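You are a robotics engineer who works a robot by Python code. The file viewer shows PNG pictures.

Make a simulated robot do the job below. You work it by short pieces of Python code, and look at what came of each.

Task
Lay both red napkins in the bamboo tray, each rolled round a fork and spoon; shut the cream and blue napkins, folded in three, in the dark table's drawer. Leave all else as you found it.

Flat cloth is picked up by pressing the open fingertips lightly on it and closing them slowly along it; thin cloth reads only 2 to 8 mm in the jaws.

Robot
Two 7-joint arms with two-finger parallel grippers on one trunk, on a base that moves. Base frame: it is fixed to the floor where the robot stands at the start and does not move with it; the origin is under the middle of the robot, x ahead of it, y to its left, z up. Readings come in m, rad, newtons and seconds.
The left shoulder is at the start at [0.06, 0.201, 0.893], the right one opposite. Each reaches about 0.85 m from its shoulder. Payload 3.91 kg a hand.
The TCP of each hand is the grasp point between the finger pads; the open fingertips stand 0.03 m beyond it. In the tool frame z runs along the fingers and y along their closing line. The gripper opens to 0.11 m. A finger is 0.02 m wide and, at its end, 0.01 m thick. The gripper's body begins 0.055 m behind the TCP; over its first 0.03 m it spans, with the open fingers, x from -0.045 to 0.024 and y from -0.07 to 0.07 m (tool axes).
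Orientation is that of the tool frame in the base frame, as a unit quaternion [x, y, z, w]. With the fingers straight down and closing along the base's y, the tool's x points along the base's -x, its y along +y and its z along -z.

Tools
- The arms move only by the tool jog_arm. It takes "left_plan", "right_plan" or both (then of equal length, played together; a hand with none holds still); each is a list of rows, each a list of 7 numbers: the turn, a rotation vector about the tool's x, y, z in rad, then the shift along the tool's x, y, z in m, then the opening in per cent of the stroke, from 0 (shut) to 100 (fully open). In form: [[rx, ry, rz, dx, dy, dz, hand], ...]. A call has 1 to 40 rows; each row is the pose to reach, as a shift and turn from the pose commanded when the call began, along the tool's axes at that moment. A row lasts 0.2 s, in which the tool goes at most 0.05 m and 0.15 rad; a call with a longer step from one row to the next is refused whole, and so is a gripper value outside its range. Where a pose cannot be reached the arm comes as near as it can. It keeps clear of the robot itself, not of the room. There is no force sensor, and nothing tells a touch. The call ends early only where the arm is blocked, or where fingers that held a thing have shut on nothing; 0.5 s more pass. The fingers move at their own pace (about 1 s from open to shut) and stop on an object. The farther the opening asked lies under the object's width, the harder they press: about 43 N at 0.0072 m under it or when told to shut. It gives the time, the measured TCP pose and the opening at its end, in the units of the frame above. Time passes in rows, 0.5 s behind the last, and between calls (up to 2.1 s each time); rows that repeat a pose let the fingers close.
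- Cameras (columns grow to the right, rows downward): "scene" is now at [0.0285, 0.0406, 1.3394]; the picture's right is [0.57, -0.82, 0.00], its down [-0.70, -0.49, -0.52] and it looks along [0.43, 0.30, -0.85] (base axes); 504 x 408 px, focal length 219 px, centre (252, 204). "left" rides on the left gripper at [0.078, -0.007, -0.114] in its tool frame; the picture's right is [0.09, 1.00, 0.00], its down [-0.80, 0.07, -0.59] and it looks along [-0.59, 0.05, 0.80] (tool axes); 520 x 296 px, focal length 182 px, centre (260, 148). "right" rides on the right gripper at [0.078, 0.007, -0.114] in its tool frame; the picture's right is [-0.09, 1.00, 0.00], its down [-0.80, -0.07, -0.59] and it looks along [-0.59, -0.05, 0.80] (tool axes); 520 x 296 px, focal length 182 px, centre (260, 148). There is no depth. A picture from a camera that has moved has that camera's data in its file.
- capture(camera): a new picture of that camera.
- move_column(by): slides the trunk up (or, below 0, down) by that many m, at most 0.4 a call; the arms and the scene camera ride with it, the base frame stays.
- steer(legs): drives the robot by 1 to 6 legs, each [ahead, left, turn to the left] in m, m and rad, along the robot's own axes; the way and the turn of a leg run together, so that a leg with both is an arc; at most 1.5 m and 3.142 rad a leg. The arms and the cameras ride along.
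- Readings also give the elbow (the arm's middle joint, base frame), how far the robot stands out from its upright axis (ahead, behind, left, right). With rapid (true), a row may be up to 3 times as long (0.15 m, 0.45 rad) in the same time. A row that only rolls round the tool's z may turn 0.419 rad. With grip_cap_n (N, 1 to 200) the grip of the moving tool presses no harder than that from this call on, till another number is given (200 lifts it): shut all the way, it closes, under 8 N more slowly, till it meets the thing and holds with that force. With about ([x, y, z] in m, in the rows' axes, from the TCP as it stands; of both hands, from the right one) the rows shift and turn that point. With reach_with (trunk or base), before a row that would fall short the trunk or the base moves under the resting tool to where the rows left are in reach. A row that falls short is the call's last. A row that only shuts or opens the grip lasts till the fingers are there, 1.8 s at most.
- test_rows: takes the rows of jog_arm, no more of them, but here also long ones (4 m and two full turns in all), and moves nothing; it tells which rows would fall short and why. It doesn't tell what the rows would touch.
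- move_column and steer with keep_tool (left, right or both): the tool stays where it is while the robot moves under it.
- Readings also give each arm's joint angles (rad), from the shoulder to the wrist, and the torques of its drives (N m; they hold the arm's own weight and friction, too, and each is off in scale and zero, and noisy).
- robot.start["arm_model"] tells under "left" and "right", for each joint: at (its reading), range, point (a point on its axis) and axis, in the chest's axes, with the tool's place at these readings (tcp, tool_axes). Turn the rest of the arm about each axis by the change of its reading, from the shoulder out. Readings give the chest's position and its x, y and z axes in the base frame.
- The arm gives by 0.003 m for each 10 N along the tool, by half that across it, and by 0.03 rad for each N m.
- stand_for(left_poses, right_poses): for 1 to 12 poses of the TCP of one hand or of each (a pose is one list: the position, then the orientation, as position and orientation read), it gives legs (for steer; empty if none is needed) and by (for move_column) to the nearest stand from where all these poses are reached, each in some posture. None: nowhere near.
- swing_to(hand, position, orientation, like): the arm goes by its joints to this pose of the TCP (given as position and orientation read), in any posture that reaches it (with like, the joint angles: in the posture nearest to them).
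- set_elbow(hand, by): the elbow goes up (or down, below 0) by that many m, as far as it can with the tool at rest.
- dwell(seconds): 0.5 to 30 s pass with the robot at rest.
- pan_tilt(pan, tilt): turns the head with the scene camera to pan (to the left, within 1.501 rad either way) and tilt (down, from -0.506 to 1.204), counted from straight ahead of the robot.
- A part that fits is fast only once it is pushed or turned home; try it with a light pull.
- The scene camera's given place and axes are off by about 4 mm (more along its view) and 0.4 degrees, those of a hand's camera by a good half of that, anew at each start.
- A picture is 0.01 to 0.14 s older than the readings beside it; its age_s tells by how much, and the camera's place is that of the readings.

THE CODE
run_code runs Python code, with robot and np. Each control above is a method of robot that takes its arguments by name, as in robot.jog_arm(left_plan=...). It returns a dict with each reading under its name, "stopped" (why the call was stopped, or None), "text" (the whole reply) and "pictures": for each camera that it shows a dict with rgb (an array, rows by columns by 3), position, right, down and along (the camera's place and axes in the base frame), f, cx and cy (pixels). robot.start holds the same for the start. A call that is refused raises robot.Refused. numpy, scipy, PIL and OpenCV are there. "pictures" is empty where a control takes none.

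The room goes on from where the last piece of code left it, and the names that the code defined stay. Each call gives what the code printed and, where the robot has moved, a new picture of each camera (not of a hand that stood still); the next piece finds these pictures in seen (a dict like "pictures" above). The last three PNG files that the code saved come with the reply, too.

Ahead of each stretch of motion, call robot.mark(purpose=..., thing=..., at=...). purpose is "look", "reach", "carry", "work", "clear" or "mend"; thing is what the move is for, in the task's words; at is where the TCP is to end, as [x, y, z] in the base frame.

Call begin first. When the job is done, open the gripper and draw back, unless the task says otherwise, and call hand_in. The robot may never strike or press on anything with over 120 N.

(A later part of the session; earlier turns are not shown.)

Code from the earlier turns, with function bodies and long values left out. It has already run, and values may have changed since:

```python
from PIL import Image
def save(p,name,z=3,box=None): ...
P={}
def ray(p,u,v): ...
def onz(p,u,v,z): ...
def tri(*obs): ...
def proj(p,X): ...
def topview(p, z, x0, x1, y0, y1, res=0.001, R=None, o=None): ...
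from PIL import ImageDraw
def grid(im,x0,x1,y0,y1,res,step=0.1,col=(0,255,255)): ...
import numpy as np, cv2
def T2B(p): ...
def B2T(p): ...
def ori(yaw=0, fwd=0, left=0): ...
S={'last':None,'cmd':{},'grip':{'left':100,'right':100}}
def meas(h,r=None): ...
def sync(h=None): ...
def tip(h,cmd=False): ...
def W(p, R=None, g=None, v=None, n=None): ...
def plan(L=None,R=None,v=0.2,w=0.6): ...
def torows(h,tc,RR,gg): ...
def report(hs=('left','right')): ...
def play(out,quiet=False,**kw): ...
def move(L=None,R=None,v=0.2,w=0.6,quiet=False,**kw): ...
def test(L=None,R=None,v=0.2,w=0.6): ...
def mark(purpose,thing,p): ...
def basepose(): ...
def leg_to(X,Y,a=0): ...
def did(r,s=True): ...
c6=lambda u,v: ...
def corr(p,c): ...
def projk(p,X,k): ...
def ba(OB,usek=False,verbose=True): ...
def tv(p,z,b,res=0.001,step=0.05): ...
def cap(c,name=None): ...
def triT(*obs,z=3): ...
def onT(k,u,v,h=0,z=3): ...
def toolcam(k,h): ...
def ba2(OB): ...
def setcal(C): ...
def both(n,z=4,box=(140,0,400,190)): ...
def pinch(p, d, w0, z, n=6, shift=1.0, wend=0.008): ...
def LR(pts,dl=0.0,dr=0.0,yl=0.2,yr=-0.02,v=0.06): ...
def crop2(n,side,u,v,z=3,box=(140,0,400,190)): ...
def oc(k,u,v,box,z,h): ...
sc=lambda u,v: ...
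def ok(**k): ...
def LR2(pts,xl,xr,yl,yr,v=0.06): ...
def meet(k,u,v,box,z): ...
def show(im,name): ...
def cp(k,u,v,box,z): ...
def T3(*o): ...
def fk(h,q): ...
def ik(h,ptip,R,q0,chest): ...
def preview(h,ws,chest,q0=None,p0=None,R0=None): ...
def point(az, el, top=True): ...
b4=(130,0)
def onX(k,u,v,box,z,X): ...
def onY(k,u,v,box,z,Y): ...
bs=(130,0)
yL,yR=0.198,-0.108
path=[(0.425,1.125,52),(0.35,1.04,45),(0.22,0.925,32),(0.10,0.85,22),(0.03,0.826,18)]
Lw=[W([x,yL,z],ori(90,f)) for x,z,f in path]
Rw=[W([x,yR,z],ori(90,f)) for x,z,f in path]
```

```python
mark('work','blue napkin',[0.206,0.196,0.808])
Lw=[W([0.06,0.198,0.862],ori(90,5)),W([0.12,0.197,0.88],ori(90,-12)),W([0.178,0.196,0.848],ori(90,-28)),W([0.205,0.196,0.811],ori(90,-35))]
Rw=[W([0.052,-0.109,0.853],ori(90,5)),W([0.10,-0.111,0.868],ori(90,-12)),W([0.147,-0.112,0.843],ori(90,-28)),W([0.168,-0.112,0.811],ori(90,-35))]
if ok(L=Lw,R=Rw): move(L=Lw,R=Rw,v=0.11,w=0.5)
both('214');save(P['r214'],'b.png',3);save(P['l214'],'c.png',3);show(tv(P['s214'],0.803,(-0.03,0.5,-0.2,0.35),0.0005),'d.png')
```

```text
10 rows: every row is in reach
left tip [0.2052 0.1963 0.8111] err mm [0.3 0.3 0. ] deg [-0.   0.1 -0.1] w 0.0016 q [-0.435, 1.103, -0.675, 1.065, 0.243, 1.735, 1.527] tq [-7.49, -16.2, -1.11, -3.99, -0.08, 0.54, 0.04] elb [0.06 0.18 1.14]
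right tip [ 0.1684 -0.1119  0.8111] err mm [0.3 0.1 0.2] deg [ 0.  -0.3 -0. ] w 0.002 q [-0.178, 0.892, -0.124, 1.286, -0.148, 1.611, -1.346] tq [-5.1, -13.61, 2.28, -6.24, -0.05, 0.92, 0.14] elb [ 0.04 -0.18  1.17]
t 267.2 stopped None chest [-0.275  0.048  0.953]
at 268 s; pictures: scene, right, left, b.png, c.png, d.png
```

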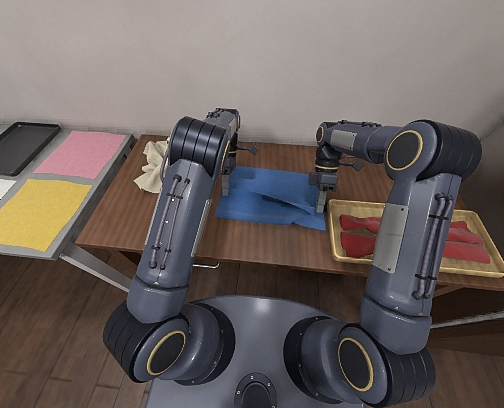

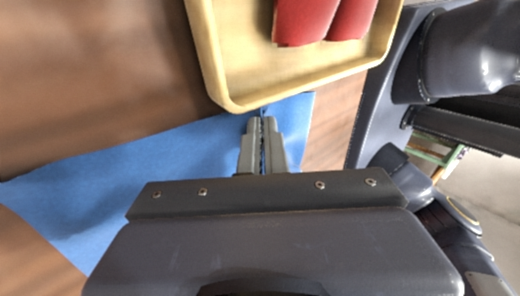

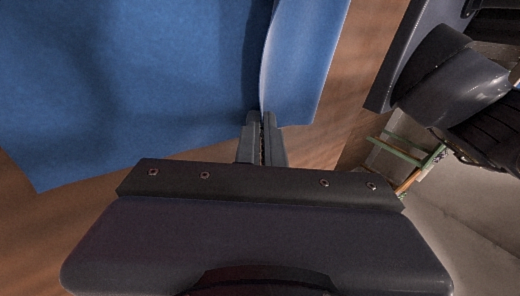

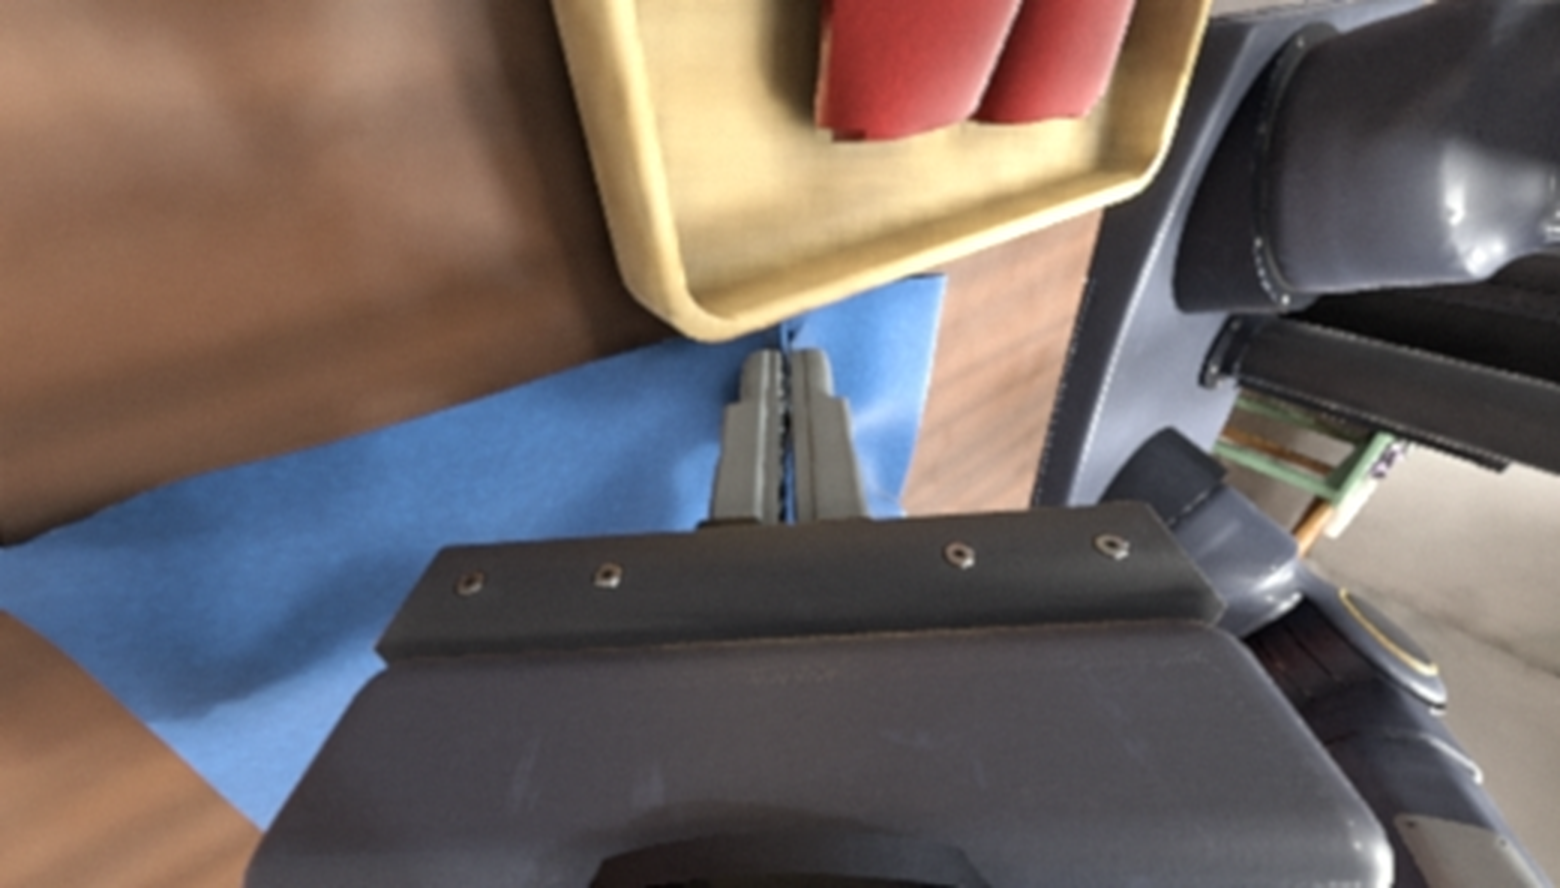

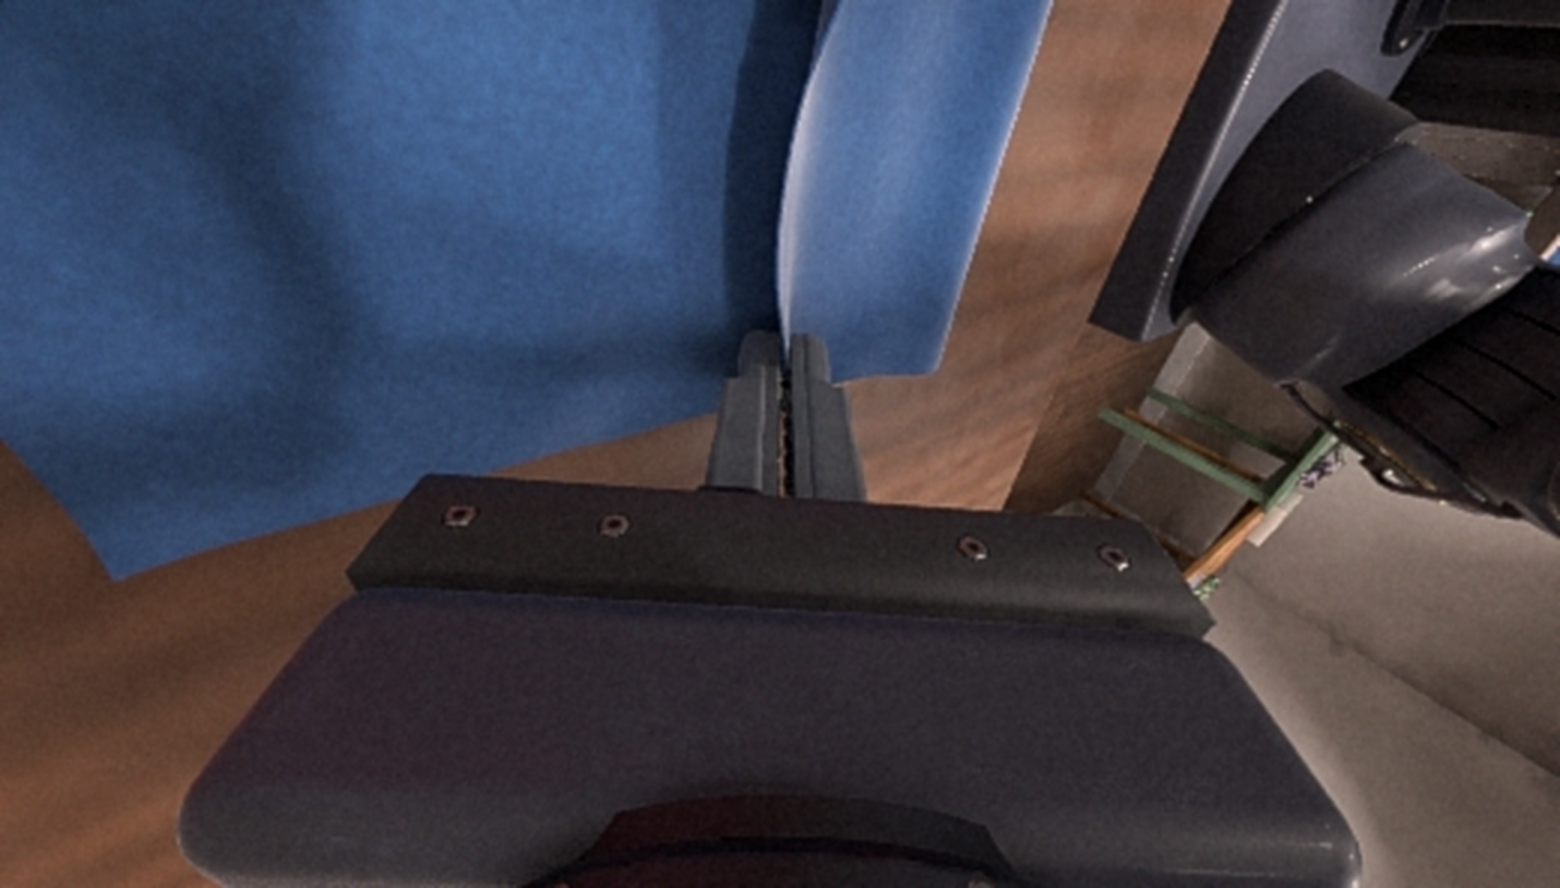

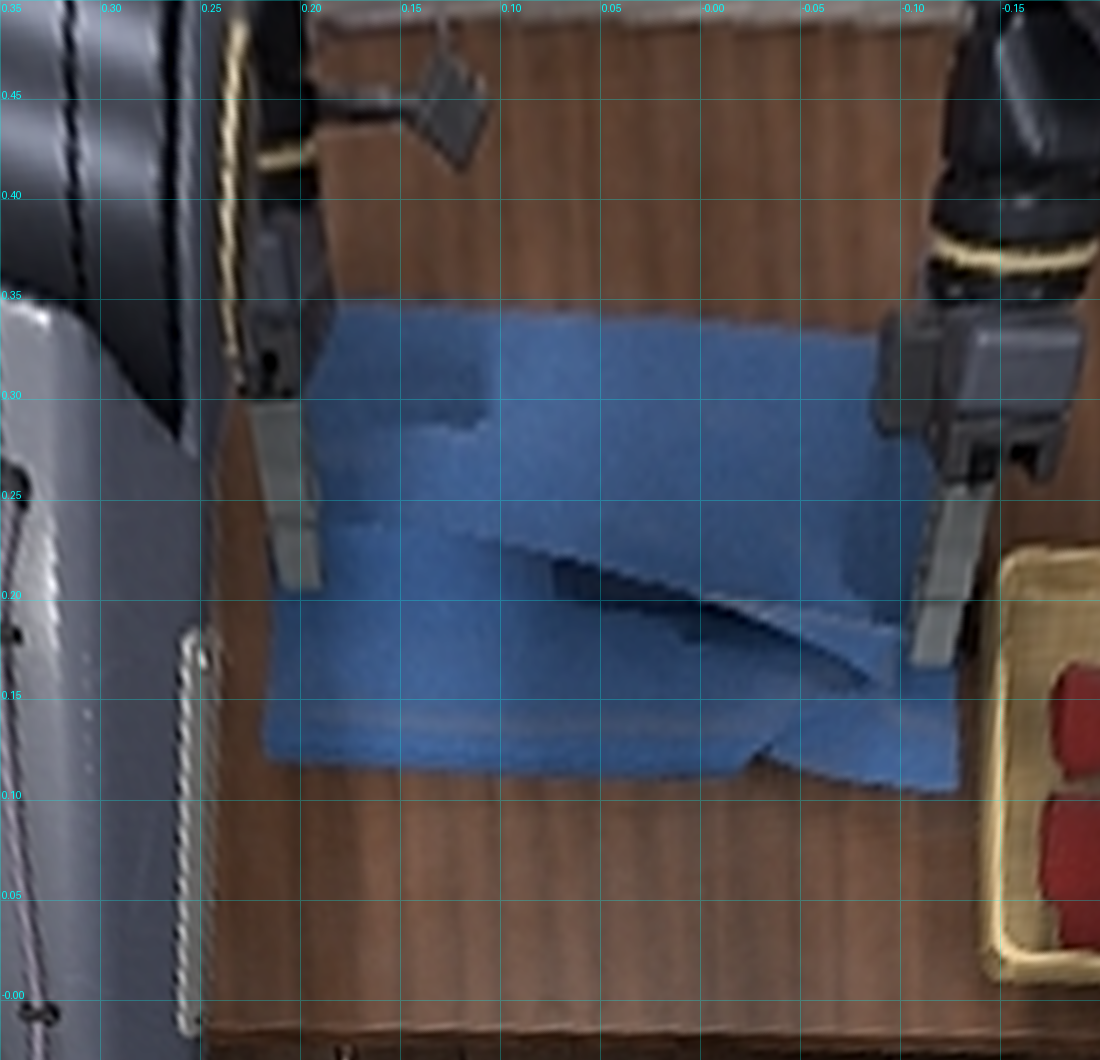

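```python
mark('clear','blue napkin',[0.33,0.197,0.85])
S['grip']['left']=S['grip']['right']=0.003/0.11*100
Lw=[W([0.207,0.196,0.811],g=0.014,n=2),W([0.24,0.197,0.825],ori(90,-30),g=0.018),W([0.33,0.198,0.86],ori(90,0),g=0.028)]
Rw=[W([0.172,-0.112,0.811],g=0.014,n=2),W([0.215,-0.114,0.822],ori(90,-30),g=0.018),W([0.31,-0.122,0.86],ori(87,0),g=0.028)]
if ok(L=Lw,R=Rw): move(L=Lw,R=Rw,v=0.10,w=0.5)
both('215');save(P['r215'],'b.png',3);save(P['l215'],'c.png',3);show(tv(P['s215'],0.803,(-0.03,0.5,-0.2,0.35),0.0005),'d.png')
```

```text
9 rows: every row is in reach
left tip [0.3306 0.1972 0.8605] err mm [ 0.6 -0.8  0.5] deg [-0.  -0.  -0.1] w 0.029 q [-0.504, 0.97, -0.721, 1.026, 0.234, 1.304, 1.541] tq [-7.05, -14.89, -1.45, -5.61, -0.12, 0.0, 0.12] elb [0.03 0.19 1.18]
right tip [ 0.3109 -0.122   0.86  ] err mm [ 0.9 -0.1  0. ] deg [0.2 0.1 0.1] w 0.0275 q [-0.22, 0.792, -0.138, 1.154, -0.26, 1.253, -1.309] tq [-6.21, -13.53, 2.37, -7.03, -0.16, 0.02, 0.21] elb [ 0.02 -0.18  1.19]
t 270.4 stopped None chest [-0.275  0.048  0.953]
at 270 s; pictures: scene, right, left, b.png, c.png, d.png
```

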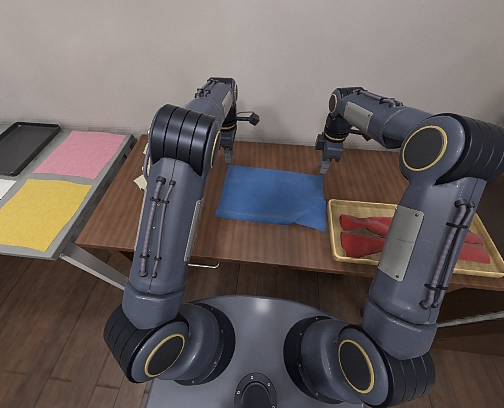

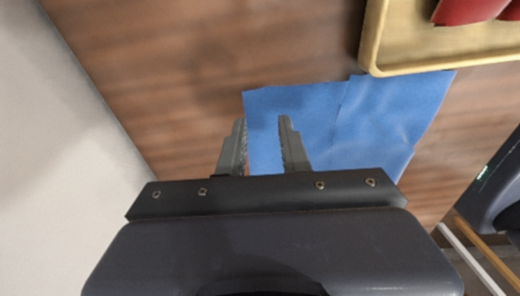

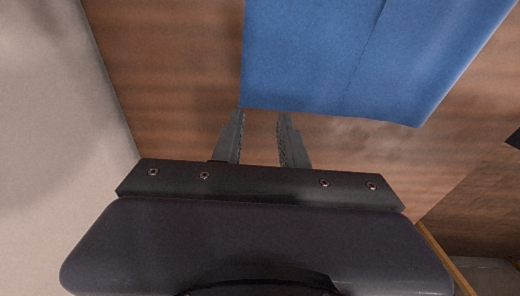

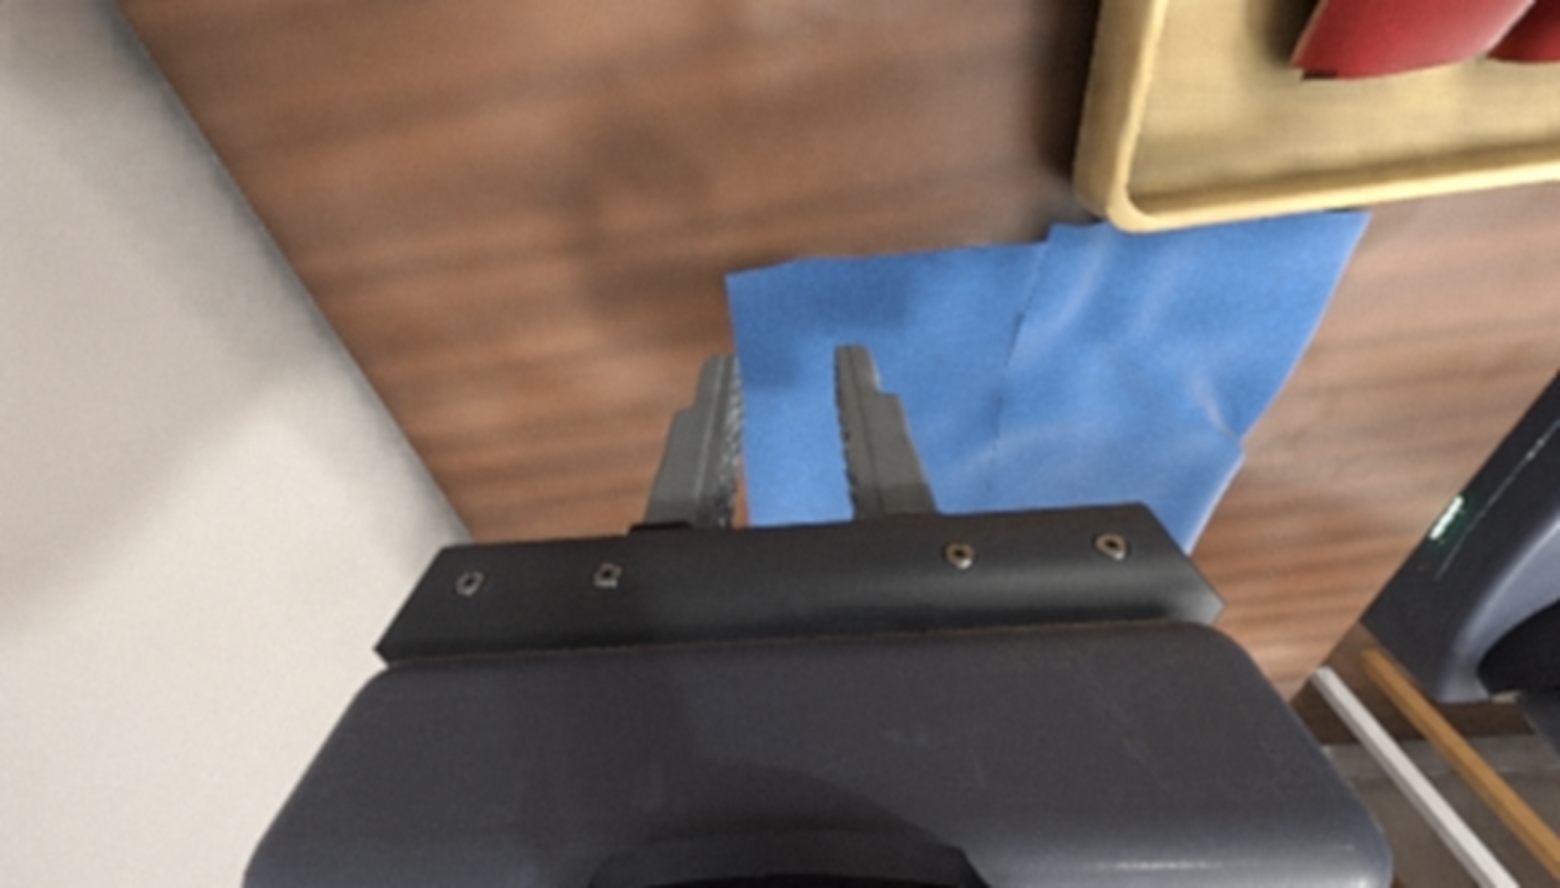

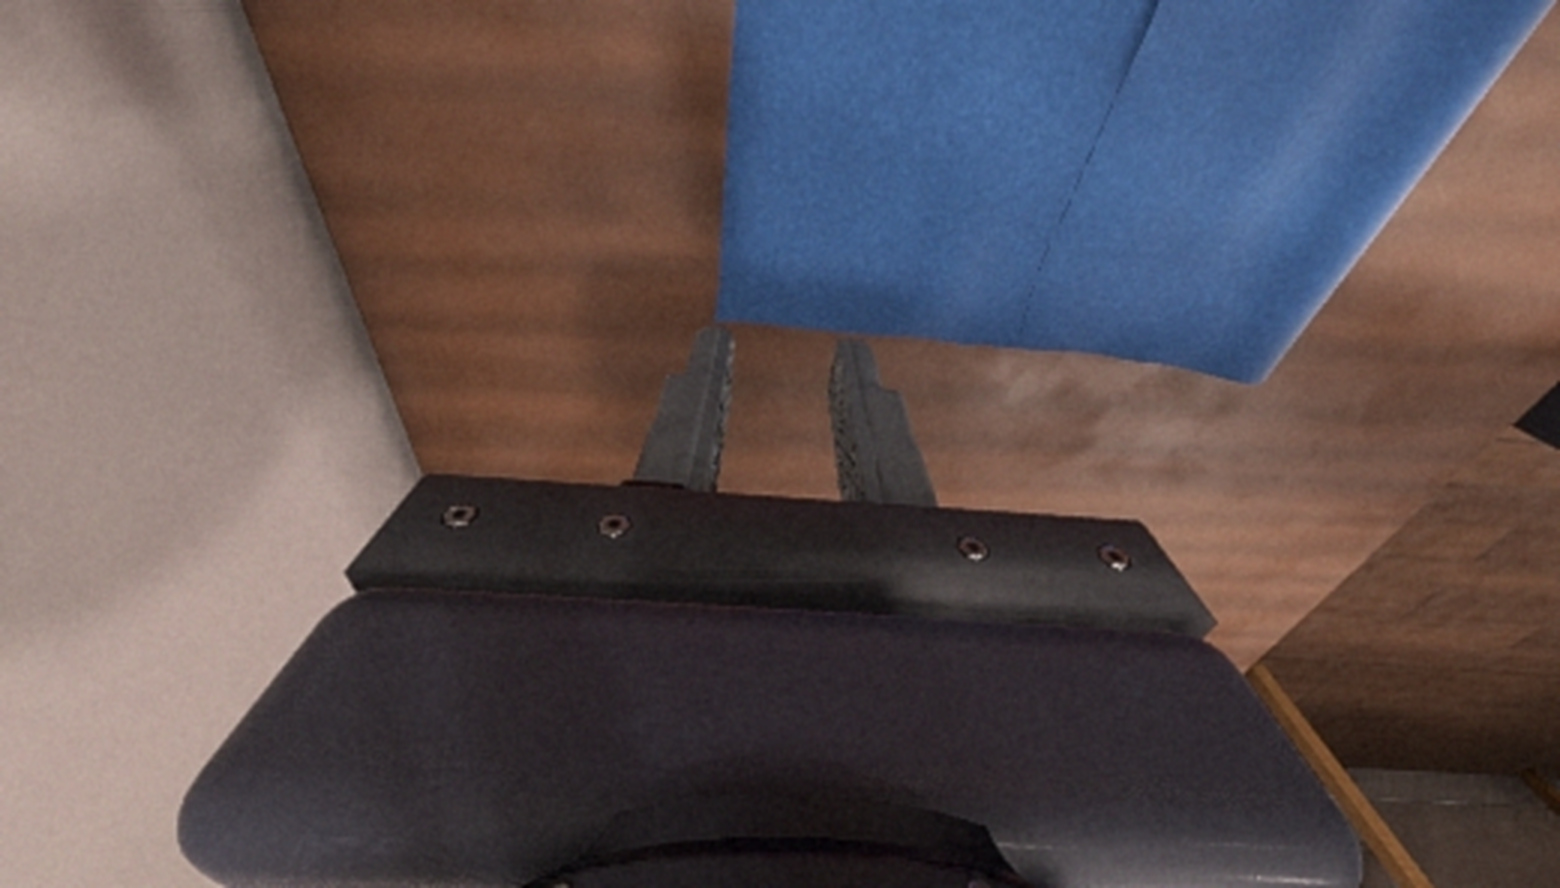

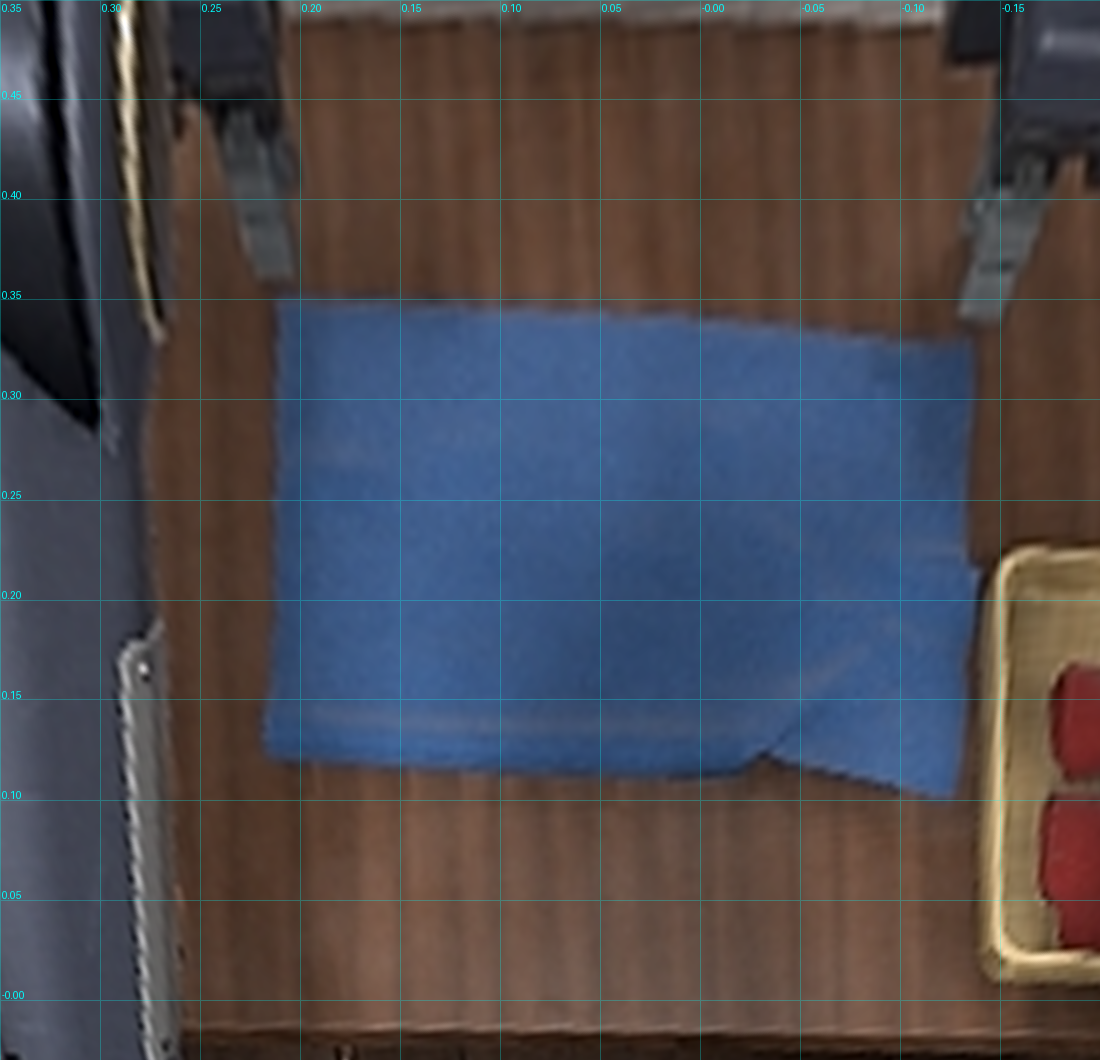

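```python
for n,u,v in [('far corner',717,320),('far edge',735,10),('flap edge',1020,345),('flap edge',1155,5),('fold',1262,382),('fold',1550,5)]: print('L',n,onT('l215',u,v,0.001))
for n,u,v in [('far corner',727,275),('far edge',748,520),('side',800,260),('flap edge',1050,226),('flap edge',990,490),('fold',1370,212),('fold',1243,450)]: print('R',n,onT('r215',u,v,0.001))
```

```text
L far corner [0.3556 0.2123 0.8005]
L far edge [0.3516 0.1146 0.8005]
L flap edge [0.2314 0.2129 0.8005]
L flap edge [0.2294 0.1034 0.8005]
L fold [0.122  0.2213 0.8005]
L fold [0.1149 0.0941 0.8005]
R far corner [ 0.3309 -0.1355  0.8005]
R far edge [ 0.3454 -0.0087  0.8005]
R side [ 0.303  -0.1372  0.8005]
R flap edge [ 0.2132 -0.1366  0.8005]
R flap edge [ 0.2237 -0.0119  0.8005]
R fold [ 0.102  -0.1256  0.8005]
R fold [ 0.1087 -0.0203  0.8005]
at 270 s; pictures: none, as the robot has not moved
```

```python
mark('reach','blue napkin',[0.33,0.2,0.799])
pL=np.array([0.330,0.200,0.7990]);pR=np.array([0.307,-0.124,0.7990])
move(L=[W(pL+[0,0,0.01],ori(88,0),g=0.028),W(pL,v=0.03)],R=[W(pR+[0,0,0.01],ori(86,0),g=0.028),W(pR,v=0.03)],v=0.12)
both('216')
move(L=pinch(pL,np.array([1.,0,0]),0.028,0.7990,5,shift=0.0),R=pinch(pR,np.array([1.,0,0]),0.028,0.7990,5,shift=0.0))
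both('217');save(P['r217'],'b.png',5,(130,0,390,190));save(P['l217'],'c.png',5,(130,0,390,190))
```

```text
left tip [0.3308 0.1995 0.8012] err mm [ 0.8 -0.6  2.2] deg [ 0.1 -0.1  0.1] w 0.0281 q [-0.468, 1.033, -0.688, 1.098, 0.248, 1.162, 1.496] tq [-6.07, -13.25, -0.82, -3.9, 0.0, -0.07, 0.06] elb [0.04 0.19 1.16]
right tip [ 0.3074 -0.1244  0.8011] err mm [ 0.4 -0.5  2.1] deg [ 0.2 -0.  -0.1] w 0.0275 q [-0.183, 0.85, -0.143, 1.239, -0.267, 1.1, -1.283] tq [-4.94, -12.09, 1.69, -5.77, -0.21, -0.11, 0.16] elb [ 0.03 -0.19  1.18]
t 272.2 stopped None chest [-0.275  0.048  0.953]
left tip [0.3308 0.1996 0.8012] err mm [ 0.7 -0.4  2.2] deg [-0.  -0.2  0.1] w 0.0 q [-0.468, 1.031, -0.688, 1.1, 0.246, 1.162, 1.494] tq [-6.17, -13.57, -0.92, -3.97, -0.02, -0.2, 0.07] elb [0.04 0.19 1.16]
right tip [ 0.3082 -0.1241  0.8012] err mm [ 1.  -0.1  2.2] deg [-0.1 -0.3  0.4] w 0.0013 q [-0.202, 0.852, -0.173, 1.241, -0.25, 1.094, -1.3] tq [-4.95, -12.41, 1.62, -5.79, -0.21, 0.0, 0.21] elb [ 0.03 -0.18  1.18]
t 279.9 stopped None chest [-0.275  0.048  0.952]
at 280 s; pictures: scene, right, left, b.png, c.png
```

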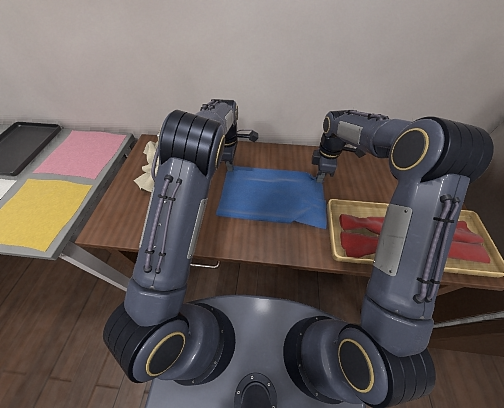

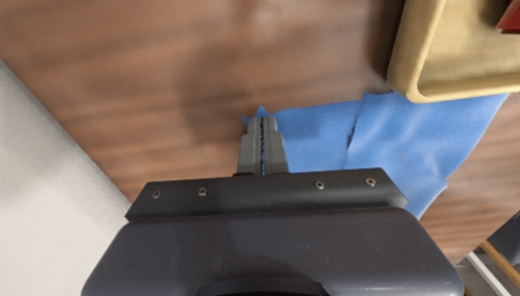

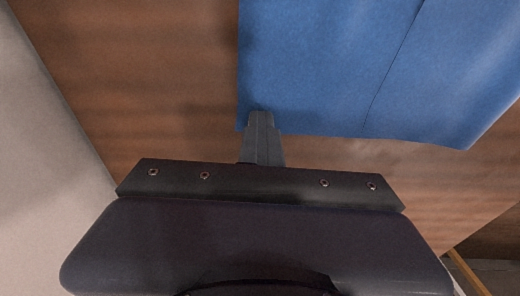

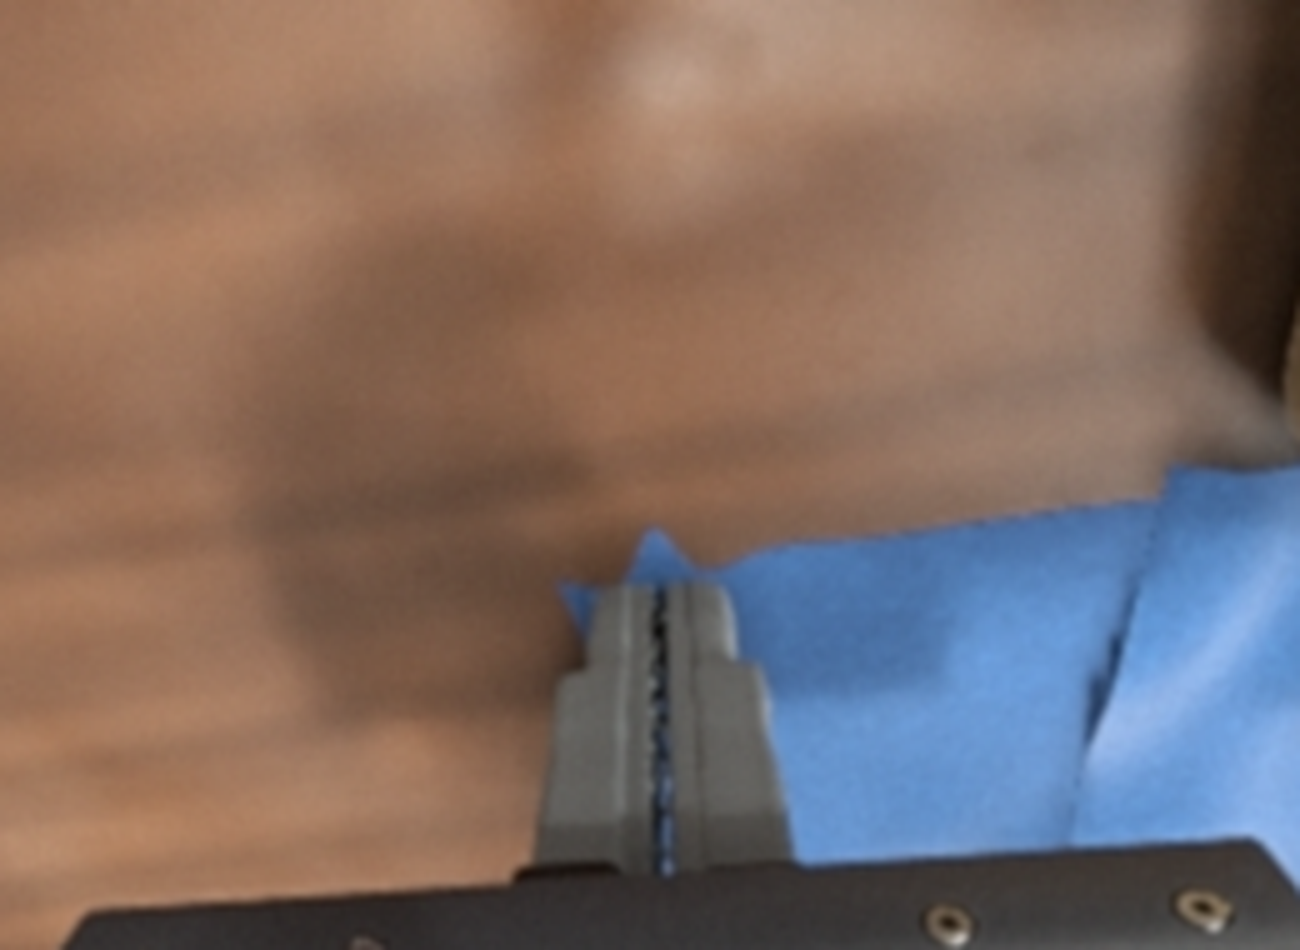

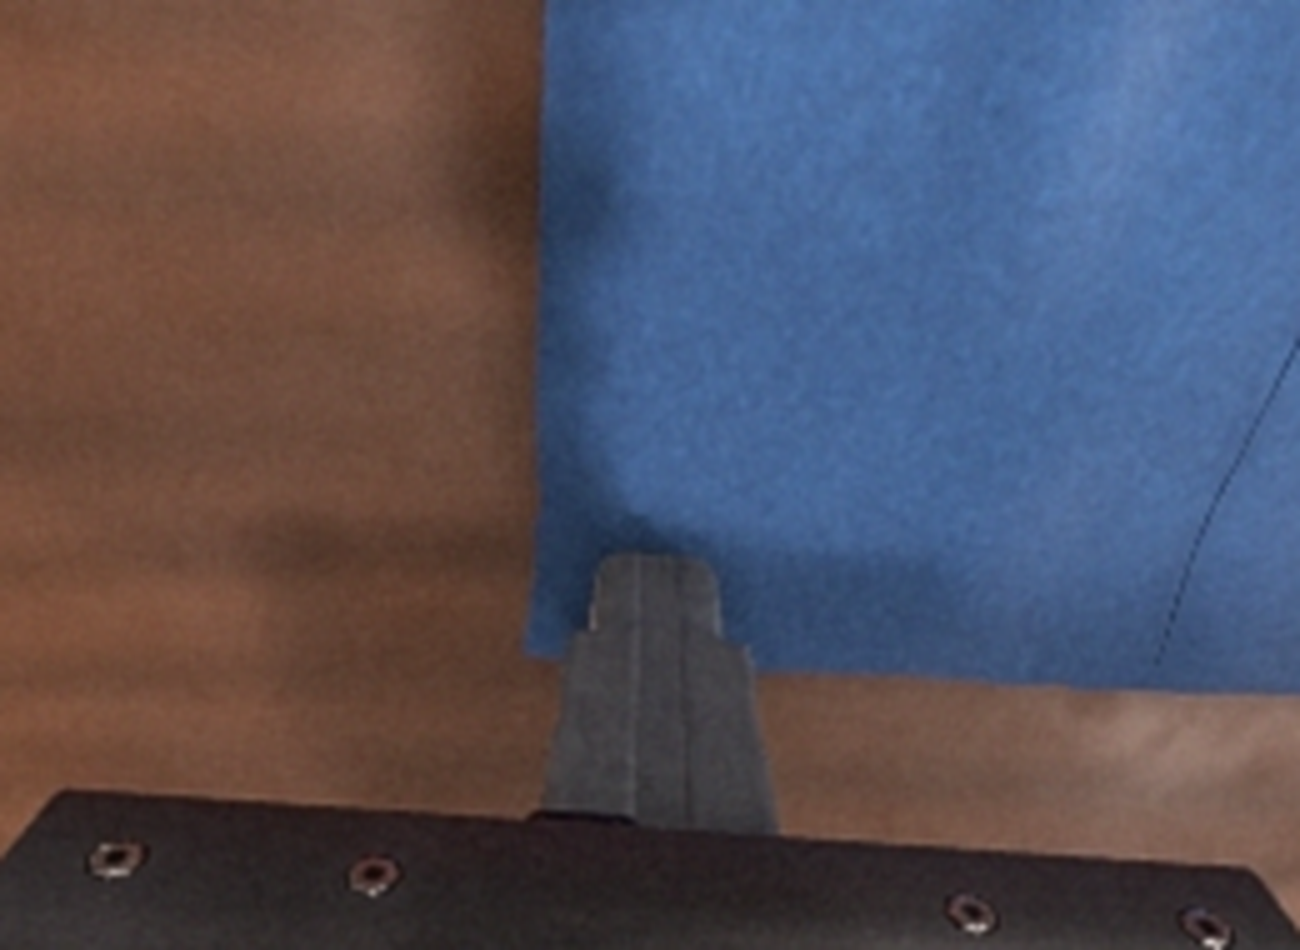

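```python
M=Image.new('RGB',(520*3,296*4))
for i,k in enumerate(['l10','l11','l12','l13','l14','l15','l16','l17','l216','r216','l217','s4']):
    im=Image.fromarray(P[k]['rgb'])
    im=im.crop((130,40,390,188)).resize((520,296),Image.BICUBIC) if k[0]!='s' else im.crop((100,110,360,258)).resize((520,296),Image.BICUBIC)
    ImageDraw.Draw(im).text((3,3),k);M.paste(im,(520*(i%3),296*(i//3)))
M.save('b.png')
for n,u,v in [('far corner',525,655),('far edge',545,10),('side',1000,686)]: print('L',n,oc('l217',u,v,b4,5,0.001))
```

```text
L far corner [0.3544 0.2113 0.8005]
L far edge [0.3489 0.1173 0.8005]
L side [0.2645 0.2134 0.8005]
at 280 s; pictures: b.png
```

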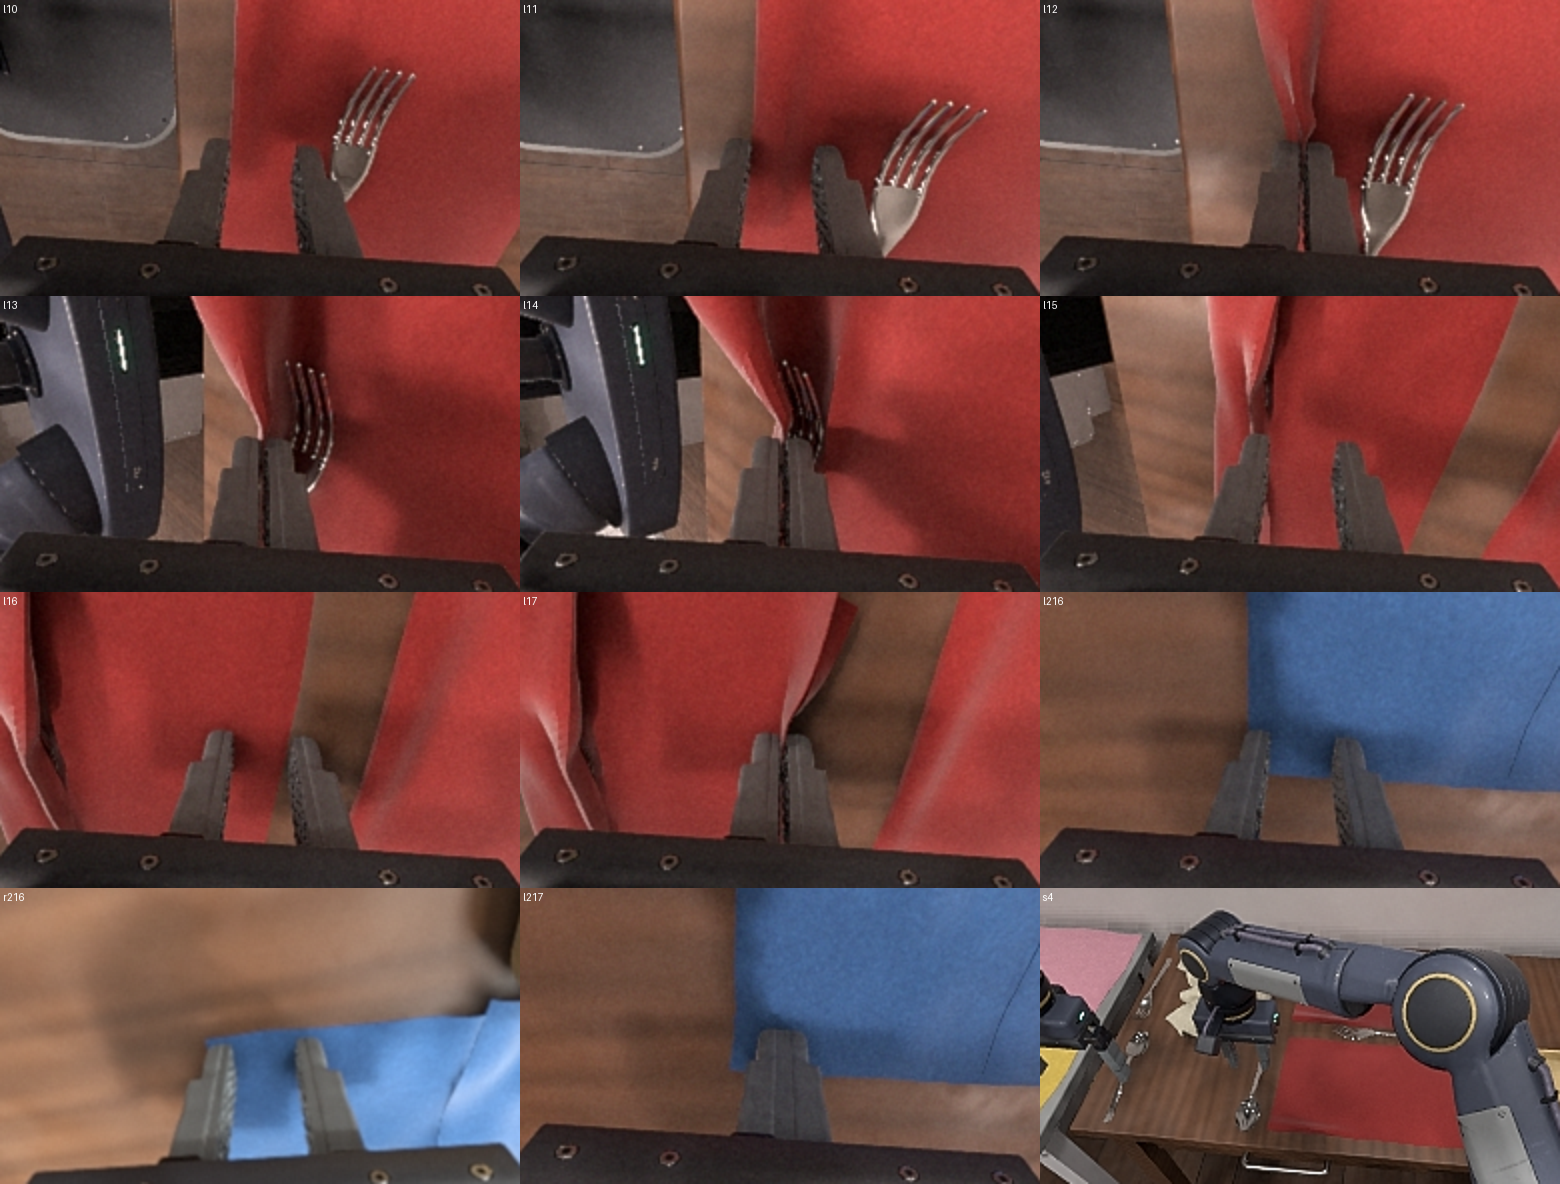

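```python
mark('mend','blue napkin',[0.325,0.203,0.798])
pL=np.array([0.3245,0.2025,0.7982])
move(L=[W([0.329,0.2005,0.812],n=1),W(pL+[0,0,0.012],g=0.041,n=3),W(pL,v=0.03)],v=0.1)
move(L=pinch(pL,np.array([1.,0,0]),0.041,0.7982,8,shift=0.0))
both('218');save(P['l218'],'c.png',5,(130,0,390,190))
```

```text
left tip [0.3251 0.2024 0.8012] err mm [ 0.6 -0.1  3. ] deg [-0.  -0.   0.1] w 0.0407 q [-0.485, 1.023, -0.716, 1.129, 0.269, 1.152, 1.473] tq [-5.65, -12.2, -0.64, -4.04, 0.1, -0.24, 0.06] elb [0.04 0.18 1.16]
t 281.5 stopped None chest [-0.275  0.048  0.952]
left tip [0.3257 0.202  0.8016] err mm [ 1.  -0.4  3.4] deg [-0.1 -0.2 -0.2] w 0.0085 q [-0.483, 1.021, -0.714, 1.129, 0.269, 1.152, 1.47] tq [-5.38, -12.39, -1.21, -3.14, -0.2, -0.12, 0.06] elb [0.04 0.18 1.16]
t 290.3 stopped None chest [-0.275  0.048  0.952]
at 290 s; pictures: scene, left, c.png
```

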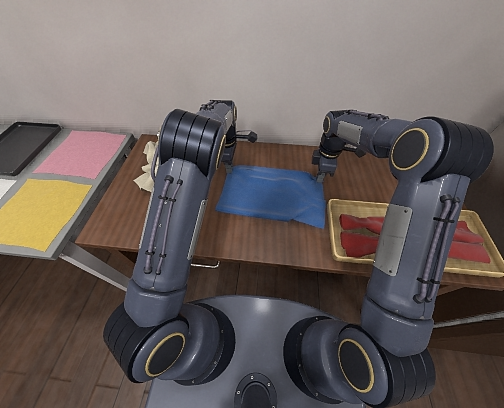

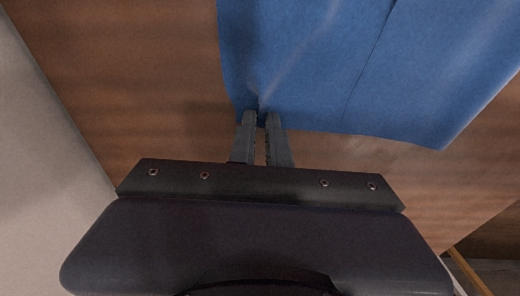

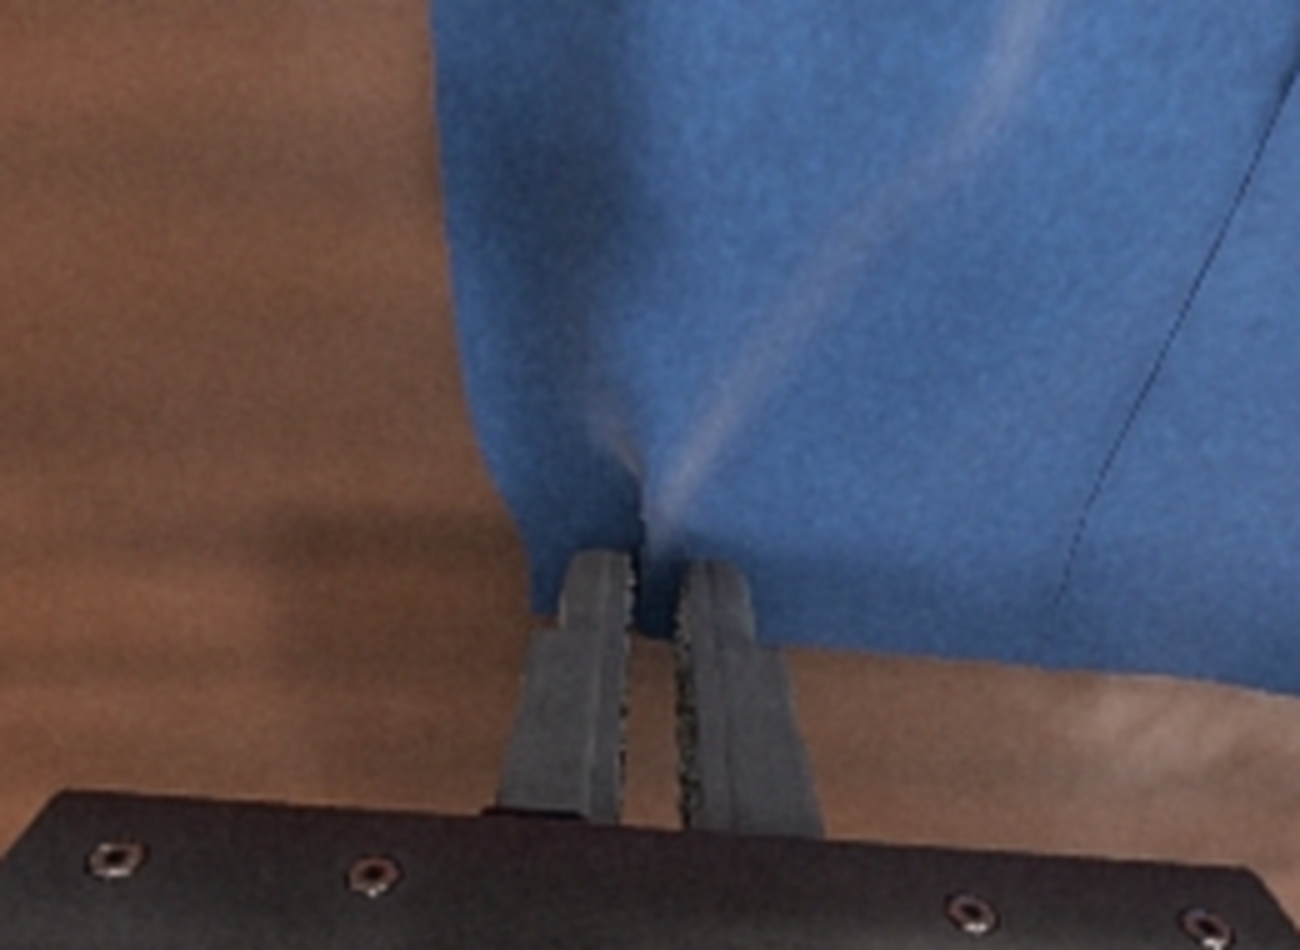

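```python
for n,u,v in [('far corner',533,613),('far edge',433,10),('flap edge',1055,615),('flap edge',1295,80)]: print('L',n,oc('l218',u,v,b4,5,0.001))
print('fold',onT('l218',441,151,0.001,z=1),onT('l218',519,74,0.001,z=1))
print('R fold',onT('r217',507,94,0.001,z=1),oc('r217',1170,468,b4,5,0.001))
mark('work','blue napkin',[0.18,0.202,0.815])
Lw=[W([0.318,0.2025,0.82],v=0.05),W([0.295,0.2025,0.85],ori(88,4))]
Rw=[W([0.301,-0.1235,0.82],v=0.05),W([0.278,-0.122,0.85],ori(86,4))]
move(L=Lw,R=Rw,v=0.1)
both('219');save(P['l219'],'c.png',5,(130,0,390,190));save(P['s219'],'d.png',6,(190,120,370,250))
```

```text
L far corner [0.3476 0.2054 0.8005]
L far edge [0.3575 0.1206 0.8005]
L flap edge [0.2534 0.2012 0.8005]
L flap edge [0.2466 0.1226 0.8005]
fold [0.1438 0.2276 0.8005] [0.1316 0.1531 0.8005]
R fold [ 0.1094 -0.1234  0.8005] [ 0.2228 -0.1409  0.8005]
left tip [0.2948 0.2021 0.8499] err mm [-0.1 -0.4 -0.1] deg [ 0.   0.1 -0.3] w 0.0016 q [-0.614, 0.852, -0.764, 1.321, 0.22, 1.086, 1.485] tq [-6.32, -13.32, -1.36, -5.3, -0.08, -0.11, 0.09] elb [-0.01  0.19  1.21]
right tip [ 0.2789 -0.1224  0.85  ] err mm [ 0.8 -0.4 -0. ] deg [-0.  -0.1  0. ] w 0.0013 q [-0.269, 0.67, -0.182, 1.41, -0.281, 1.054, -1.246] tq [-4.79, -12.69, 2.48, -7.17, -0.1, 0.07, 0.15] elb [-0.01 -0.19  1.22]
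t 291.9 stopped None chest [-0.275  0.048  0.952]
at 292 s; pictures: scene, right, left, c.png, d.png
```

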